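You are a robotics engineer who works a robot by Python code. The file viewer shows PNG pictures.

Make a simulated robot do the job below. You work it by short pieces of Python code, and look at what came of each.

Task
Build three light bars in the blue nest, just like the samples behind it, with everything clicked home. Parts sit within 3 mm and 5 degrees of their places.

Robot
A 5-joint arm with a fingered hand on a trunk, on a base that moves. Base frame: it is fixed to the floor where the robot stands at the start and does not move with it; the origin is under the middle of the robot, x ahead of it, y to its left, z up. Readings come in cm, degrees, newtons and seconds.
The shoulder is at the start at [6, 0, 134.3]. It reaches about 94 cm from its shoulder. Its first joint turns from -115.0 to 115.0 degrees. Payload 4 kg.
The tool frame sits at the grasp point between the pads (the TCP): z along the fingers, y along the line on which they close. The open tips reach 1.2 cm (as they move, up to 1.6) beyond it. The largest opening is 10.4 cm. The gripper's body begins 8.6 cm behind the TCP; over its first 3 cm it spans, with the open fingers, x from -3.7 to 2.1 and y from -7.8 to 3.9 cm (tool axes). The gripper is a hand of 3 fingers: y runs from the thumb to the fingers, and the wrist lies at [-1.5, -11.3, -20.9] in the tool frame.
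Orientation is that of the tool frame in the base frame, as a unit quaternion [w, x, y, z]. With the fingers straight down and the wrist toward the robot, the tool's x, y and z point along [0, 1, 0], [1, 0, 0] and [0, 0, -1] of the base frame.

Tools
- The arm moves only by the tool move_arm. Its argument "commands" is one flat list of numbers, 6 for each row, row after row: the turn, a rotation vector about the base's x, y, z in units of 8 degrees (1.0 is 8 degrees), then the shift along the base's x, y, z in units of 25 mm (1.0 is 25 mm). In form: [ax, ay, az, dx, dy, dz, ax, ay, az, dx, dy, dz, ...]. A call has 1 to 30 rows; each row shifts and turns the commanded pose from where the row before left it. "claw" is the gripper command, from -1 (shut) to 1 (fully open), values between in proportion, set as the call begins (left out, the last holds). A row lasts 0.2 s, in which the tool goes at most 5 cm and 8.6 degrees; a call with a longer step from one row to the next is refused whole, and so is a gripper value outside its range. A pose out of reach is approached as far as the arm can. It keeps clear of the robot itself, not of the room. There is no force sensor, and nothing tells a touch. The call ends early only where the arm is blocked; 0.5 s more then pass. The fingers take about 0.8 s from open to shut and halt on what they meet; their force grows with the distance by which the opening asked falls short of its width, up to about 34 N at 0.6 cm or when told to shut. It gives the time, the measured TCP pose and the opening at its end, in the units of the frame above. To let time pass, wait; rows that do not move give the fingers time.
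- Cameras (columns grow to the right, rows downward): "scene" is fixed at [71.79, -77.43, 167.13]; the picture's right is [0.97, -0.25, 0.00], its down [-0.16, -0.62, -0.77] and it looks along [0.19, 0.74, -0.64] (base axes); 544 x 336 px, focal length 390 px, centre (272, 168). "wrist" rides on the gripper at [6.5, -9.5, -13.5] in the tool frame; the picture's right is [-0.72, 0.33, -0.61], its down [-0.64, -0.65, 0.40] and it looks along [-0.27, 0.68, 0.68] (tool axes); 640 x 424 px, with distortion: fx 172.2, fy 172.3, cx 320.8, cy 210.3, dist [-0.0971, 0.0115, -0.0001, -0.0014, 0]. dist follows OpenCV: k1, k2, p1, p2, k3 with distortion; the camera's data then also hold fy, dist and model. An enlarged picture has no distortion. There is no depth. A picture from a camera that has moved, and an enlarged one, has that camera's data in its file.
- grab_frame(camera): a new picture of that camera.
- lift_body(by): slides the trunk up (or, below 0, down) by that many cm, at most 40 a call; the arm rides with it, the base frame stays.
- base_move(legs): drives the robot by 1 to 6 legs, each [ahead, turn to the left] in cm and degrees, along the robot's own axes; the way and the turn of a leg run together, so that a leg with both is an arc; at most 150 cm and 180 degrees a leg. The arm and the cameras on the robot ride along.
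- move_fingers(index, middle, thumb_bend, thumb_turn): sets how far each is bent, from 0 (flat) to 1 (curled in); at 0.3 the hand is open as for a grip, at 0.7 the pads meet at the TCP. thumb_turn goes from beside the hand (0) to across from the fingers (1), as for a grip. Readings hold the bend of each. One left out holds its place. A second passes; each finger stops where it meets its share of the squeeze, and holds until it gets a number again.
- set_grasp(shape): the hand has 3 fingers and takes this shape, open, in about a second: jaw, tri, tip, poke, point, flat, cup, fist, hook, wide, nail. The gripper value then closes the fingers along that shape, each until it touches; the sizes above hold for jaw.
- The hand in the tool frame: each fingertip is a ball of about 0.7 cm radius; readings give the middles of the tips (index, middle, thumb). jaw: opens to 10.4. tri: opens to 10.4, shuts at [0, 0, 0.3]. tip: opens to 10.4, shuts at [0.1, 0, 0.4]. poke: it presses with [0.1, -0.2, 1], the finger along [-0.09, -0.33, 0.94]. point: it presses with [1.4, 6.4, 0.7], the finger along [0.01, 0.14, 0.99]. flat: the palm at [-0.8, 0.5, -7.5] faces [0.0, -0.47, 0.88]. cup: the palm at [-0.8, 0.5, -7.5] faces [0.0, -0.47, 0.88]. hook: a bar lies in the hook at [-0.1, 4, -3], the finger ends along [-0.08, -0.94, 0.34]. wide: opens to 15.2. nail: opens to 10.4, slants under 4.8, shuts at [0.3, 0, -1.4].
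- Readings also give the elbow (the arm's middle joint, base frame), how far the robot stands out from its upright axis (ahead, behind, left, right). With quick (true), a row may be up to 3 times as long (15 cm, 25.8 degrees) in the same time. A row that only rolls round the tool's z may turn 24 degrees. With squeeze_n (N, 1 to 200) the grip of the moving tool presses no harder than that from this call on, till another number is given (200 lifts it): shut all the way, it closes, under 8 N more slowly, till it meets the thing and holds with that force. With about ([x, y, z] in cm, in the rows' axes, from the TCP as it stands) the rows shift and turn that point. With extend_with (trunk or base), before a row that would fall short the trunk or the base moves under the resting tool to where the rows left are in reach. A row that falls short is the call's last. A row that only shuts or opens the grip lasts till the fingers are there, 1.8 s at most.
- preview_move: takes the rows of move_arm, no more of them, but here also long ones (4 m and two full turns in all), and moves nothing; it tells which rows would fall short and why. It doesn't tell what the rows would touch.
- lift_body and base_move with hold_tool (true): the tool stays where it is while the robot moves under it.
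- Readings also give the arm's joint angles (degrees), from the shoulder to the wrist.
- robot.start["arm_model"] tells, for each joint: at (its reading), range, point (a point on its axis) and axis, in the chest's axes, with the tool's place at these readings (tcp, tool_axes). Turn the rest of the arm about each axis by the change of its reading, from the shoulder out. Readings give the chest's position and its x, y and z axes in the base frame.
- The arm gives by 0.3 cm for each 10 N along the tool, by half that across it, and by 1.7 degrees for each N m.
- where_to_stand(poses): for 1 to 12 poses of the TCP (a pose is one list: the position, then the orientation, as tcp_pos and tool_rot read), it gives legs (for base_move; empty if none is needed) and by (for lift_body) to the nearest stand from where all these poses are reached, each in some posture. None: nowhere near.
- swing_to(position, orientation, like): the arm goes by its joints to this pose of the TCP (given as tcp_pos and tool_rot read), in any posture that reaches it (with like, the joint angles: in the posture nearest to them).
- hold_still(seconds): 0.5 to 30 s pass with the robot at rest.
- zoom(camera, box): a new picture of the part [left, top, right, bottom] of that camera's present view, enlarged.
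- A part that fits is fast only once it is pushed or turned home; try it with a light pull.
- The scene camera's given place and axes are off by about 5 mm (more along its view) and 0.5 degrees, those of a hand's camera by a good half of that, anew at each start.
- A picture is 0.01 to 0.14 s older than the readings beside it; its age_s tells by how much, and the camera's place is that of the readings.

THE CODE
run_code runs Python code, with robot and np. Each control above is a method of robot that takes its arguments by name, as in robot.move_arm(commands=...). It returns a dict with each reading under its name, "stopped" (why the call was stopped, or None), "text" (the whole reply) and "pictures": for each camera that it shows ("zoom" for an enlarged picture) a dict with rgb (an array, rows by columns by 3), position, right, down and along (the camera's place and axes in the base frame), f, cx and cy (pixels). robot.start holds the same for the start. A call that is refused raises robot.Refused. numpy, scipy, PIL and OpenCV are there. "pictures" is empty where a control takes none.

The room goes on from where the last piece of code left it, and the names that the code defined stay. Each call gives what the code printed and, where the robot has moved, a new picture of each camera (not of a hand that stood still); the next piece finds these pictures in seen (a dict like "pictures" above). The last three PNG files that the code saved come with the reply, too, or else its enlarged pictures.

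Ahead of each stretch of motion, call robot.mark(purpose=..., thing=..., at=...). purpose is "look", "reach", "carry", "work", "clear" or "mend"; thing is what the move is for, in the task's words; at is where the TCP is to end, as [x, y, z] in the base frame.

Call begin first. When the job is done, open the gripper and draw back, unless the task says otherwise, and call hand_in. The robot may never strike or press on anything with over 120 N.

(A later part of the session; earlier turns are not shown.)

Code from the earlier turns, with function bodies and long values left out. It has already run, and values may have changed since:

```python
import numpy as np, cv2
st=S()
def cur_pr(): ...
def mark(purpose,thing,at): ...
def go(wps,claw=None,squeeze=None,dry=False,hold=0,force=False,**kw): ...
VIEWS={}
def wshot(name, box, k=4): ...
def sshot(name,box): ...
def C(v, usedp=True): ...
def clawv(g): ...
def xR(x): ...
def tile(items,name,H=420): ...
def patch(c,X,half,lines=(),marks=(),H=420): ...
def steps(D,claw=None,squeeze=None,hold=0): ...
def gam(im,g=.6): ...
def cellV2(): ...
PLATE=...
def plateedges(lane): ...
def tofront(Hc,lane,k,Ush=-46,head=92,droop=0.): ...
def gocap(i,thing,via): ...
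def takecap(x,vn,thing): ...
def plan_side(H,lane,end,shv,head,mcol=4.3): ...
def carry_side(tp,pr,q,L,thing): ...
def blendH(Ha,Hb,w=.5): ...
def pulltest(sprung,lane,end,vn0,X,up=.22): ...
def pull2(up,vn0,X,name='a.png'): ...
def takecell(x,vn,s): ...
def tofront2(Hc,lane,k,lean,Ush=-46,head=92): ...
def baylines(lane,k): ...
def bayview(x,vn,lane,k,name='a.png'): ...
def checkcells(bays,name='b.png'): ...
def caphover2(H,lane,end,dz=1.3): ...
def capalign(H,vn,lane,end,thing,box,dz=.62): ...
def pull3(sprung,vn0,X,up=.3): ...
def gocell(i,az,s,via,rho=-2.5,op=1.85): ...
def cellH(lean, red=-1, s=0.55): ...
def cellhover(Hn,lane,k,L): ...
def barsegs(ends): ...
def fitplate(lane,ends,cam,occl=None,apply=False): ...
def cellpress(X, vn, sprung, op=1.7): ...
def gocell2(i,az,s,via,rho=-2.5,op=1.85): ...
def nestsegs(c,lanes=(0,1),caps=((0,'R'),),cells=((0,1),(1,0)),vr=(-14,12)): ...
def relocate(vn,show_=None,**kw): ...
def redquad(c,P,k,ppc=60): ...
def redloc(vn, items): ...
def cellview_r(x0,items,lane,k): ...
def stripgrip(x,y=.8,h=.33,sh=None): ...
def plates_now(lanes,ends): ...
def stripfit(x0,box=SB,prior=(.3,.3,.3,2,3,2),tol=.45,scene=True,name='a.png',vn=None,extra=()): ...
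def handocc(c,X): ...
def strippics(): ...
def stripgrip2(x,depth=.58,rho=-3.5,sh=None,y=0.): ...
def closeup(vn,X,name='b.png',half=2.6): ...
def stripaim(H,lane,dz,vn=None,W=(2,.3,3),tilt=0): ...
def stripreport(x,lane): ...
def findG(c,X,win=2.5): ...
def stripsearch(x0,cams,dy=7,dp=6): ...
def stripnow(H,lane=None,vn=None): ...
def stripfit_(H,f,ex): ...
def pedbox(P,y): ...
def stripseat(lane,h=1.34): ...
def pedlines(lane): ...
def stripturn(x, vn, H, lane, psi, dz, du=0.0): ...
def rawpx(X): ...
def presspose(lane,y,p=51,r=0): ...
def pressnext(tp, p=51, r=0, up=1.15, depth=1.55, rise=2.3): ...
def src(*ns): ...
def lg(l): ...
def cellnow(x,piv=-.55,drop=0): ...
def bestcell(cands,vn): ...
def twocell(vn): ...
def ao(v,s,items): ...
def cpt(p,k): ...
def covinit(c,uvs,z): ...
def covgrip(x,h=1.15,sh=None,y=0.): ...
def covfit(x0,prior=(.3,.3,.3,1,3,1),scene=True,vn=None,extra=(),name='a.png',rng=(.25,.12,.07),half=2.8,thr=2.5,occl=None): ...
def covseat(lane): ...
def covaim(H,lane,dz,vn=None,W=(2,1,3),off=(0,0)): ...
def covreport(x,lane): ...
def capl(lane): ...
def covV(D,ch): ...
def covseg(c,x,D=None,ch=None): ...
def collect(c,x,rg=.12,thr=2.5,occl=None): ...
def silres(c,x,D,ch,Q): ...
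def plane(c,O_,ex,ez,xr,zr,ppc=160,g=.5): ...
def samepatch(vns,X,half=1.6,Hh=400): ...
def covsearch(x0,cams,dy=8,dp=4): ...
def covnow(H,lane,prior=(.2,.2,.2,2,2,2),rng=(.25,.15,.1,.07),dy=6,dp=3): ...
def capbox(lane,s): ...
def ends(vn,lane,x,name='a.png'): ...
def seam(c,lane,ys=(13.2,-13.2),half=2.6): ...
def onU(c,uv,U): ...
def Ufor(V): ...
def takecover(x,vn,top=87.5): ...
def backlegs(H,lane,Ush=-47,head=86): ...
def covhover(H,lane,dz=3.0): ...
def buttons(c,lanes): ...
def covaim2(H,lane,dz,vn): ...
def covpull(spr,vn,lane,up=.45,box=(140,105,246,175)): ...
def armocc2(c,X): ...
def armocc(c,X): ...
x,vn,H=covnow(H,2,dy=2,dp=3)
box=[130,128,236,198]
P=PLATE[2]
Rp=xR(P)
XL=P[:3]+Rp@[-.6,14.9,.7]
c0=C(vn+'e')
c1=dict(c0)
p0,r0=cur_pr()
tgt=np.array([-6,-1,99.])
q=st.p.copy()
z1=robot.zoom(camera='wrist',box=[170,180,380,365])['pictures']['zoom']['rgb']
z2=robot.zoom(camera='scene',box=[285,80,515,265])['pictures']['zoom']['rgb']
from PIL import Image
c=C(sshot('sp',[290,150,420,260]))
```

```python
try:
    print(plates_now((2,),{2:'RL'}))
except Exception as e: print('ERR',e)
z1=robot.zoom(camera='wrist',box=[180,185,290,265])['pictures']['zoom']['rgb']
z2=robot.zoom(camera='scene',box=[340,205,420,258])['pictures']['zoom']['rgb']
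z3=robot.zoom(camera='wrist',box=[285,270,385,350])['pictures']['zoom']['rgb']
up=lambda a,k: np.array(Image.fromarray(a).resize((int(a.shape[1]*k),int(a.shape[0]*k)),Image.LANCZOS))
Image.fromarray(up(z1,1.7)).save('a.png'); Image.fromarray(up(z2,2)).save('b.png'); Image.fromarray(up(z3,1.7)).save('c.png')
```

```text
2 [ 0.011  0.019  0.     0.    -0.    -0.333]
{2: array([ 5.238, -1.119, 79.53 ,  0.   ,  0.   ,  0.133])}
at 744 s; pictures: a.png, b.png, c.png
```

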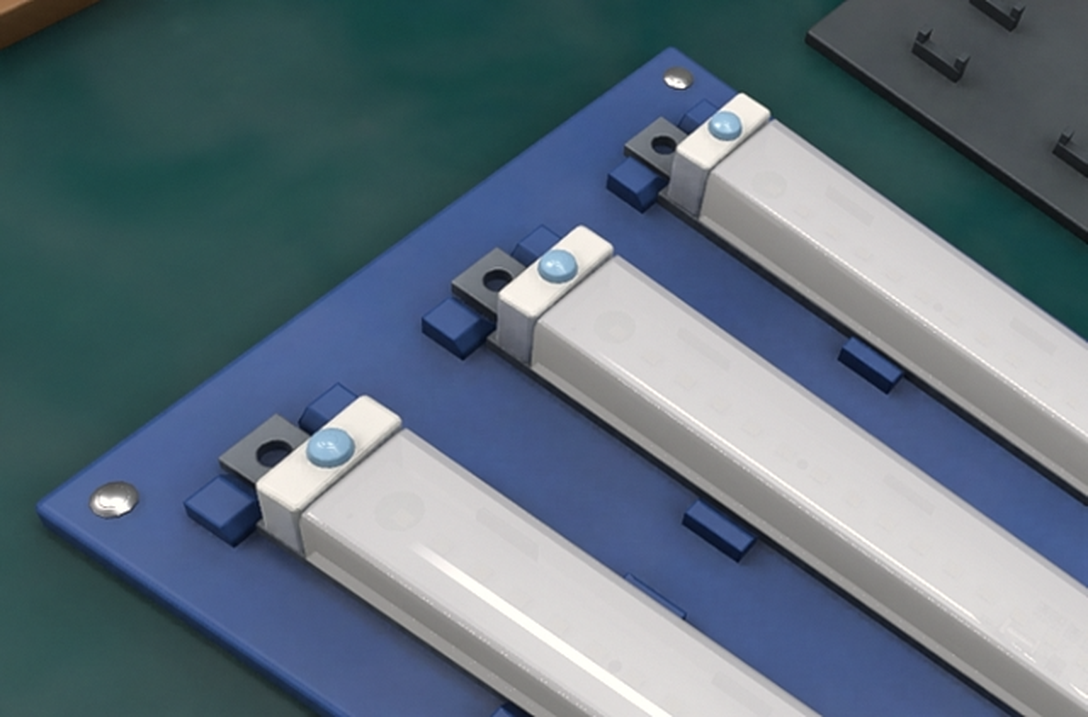

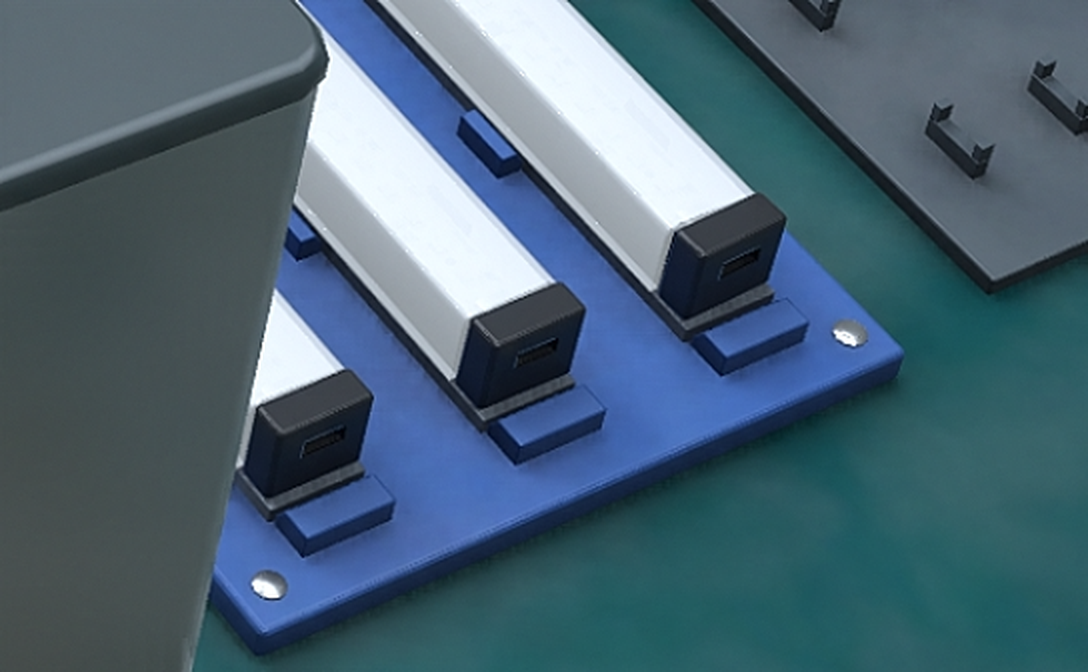

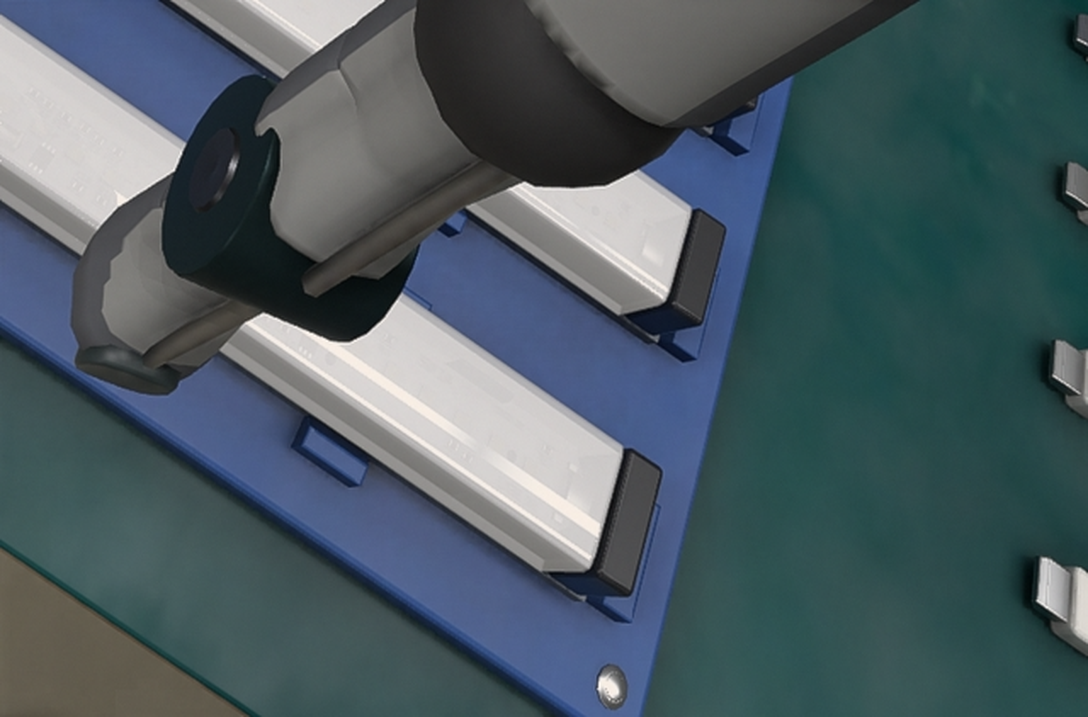

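Request:
hand_in()

```text
Handed in.
```

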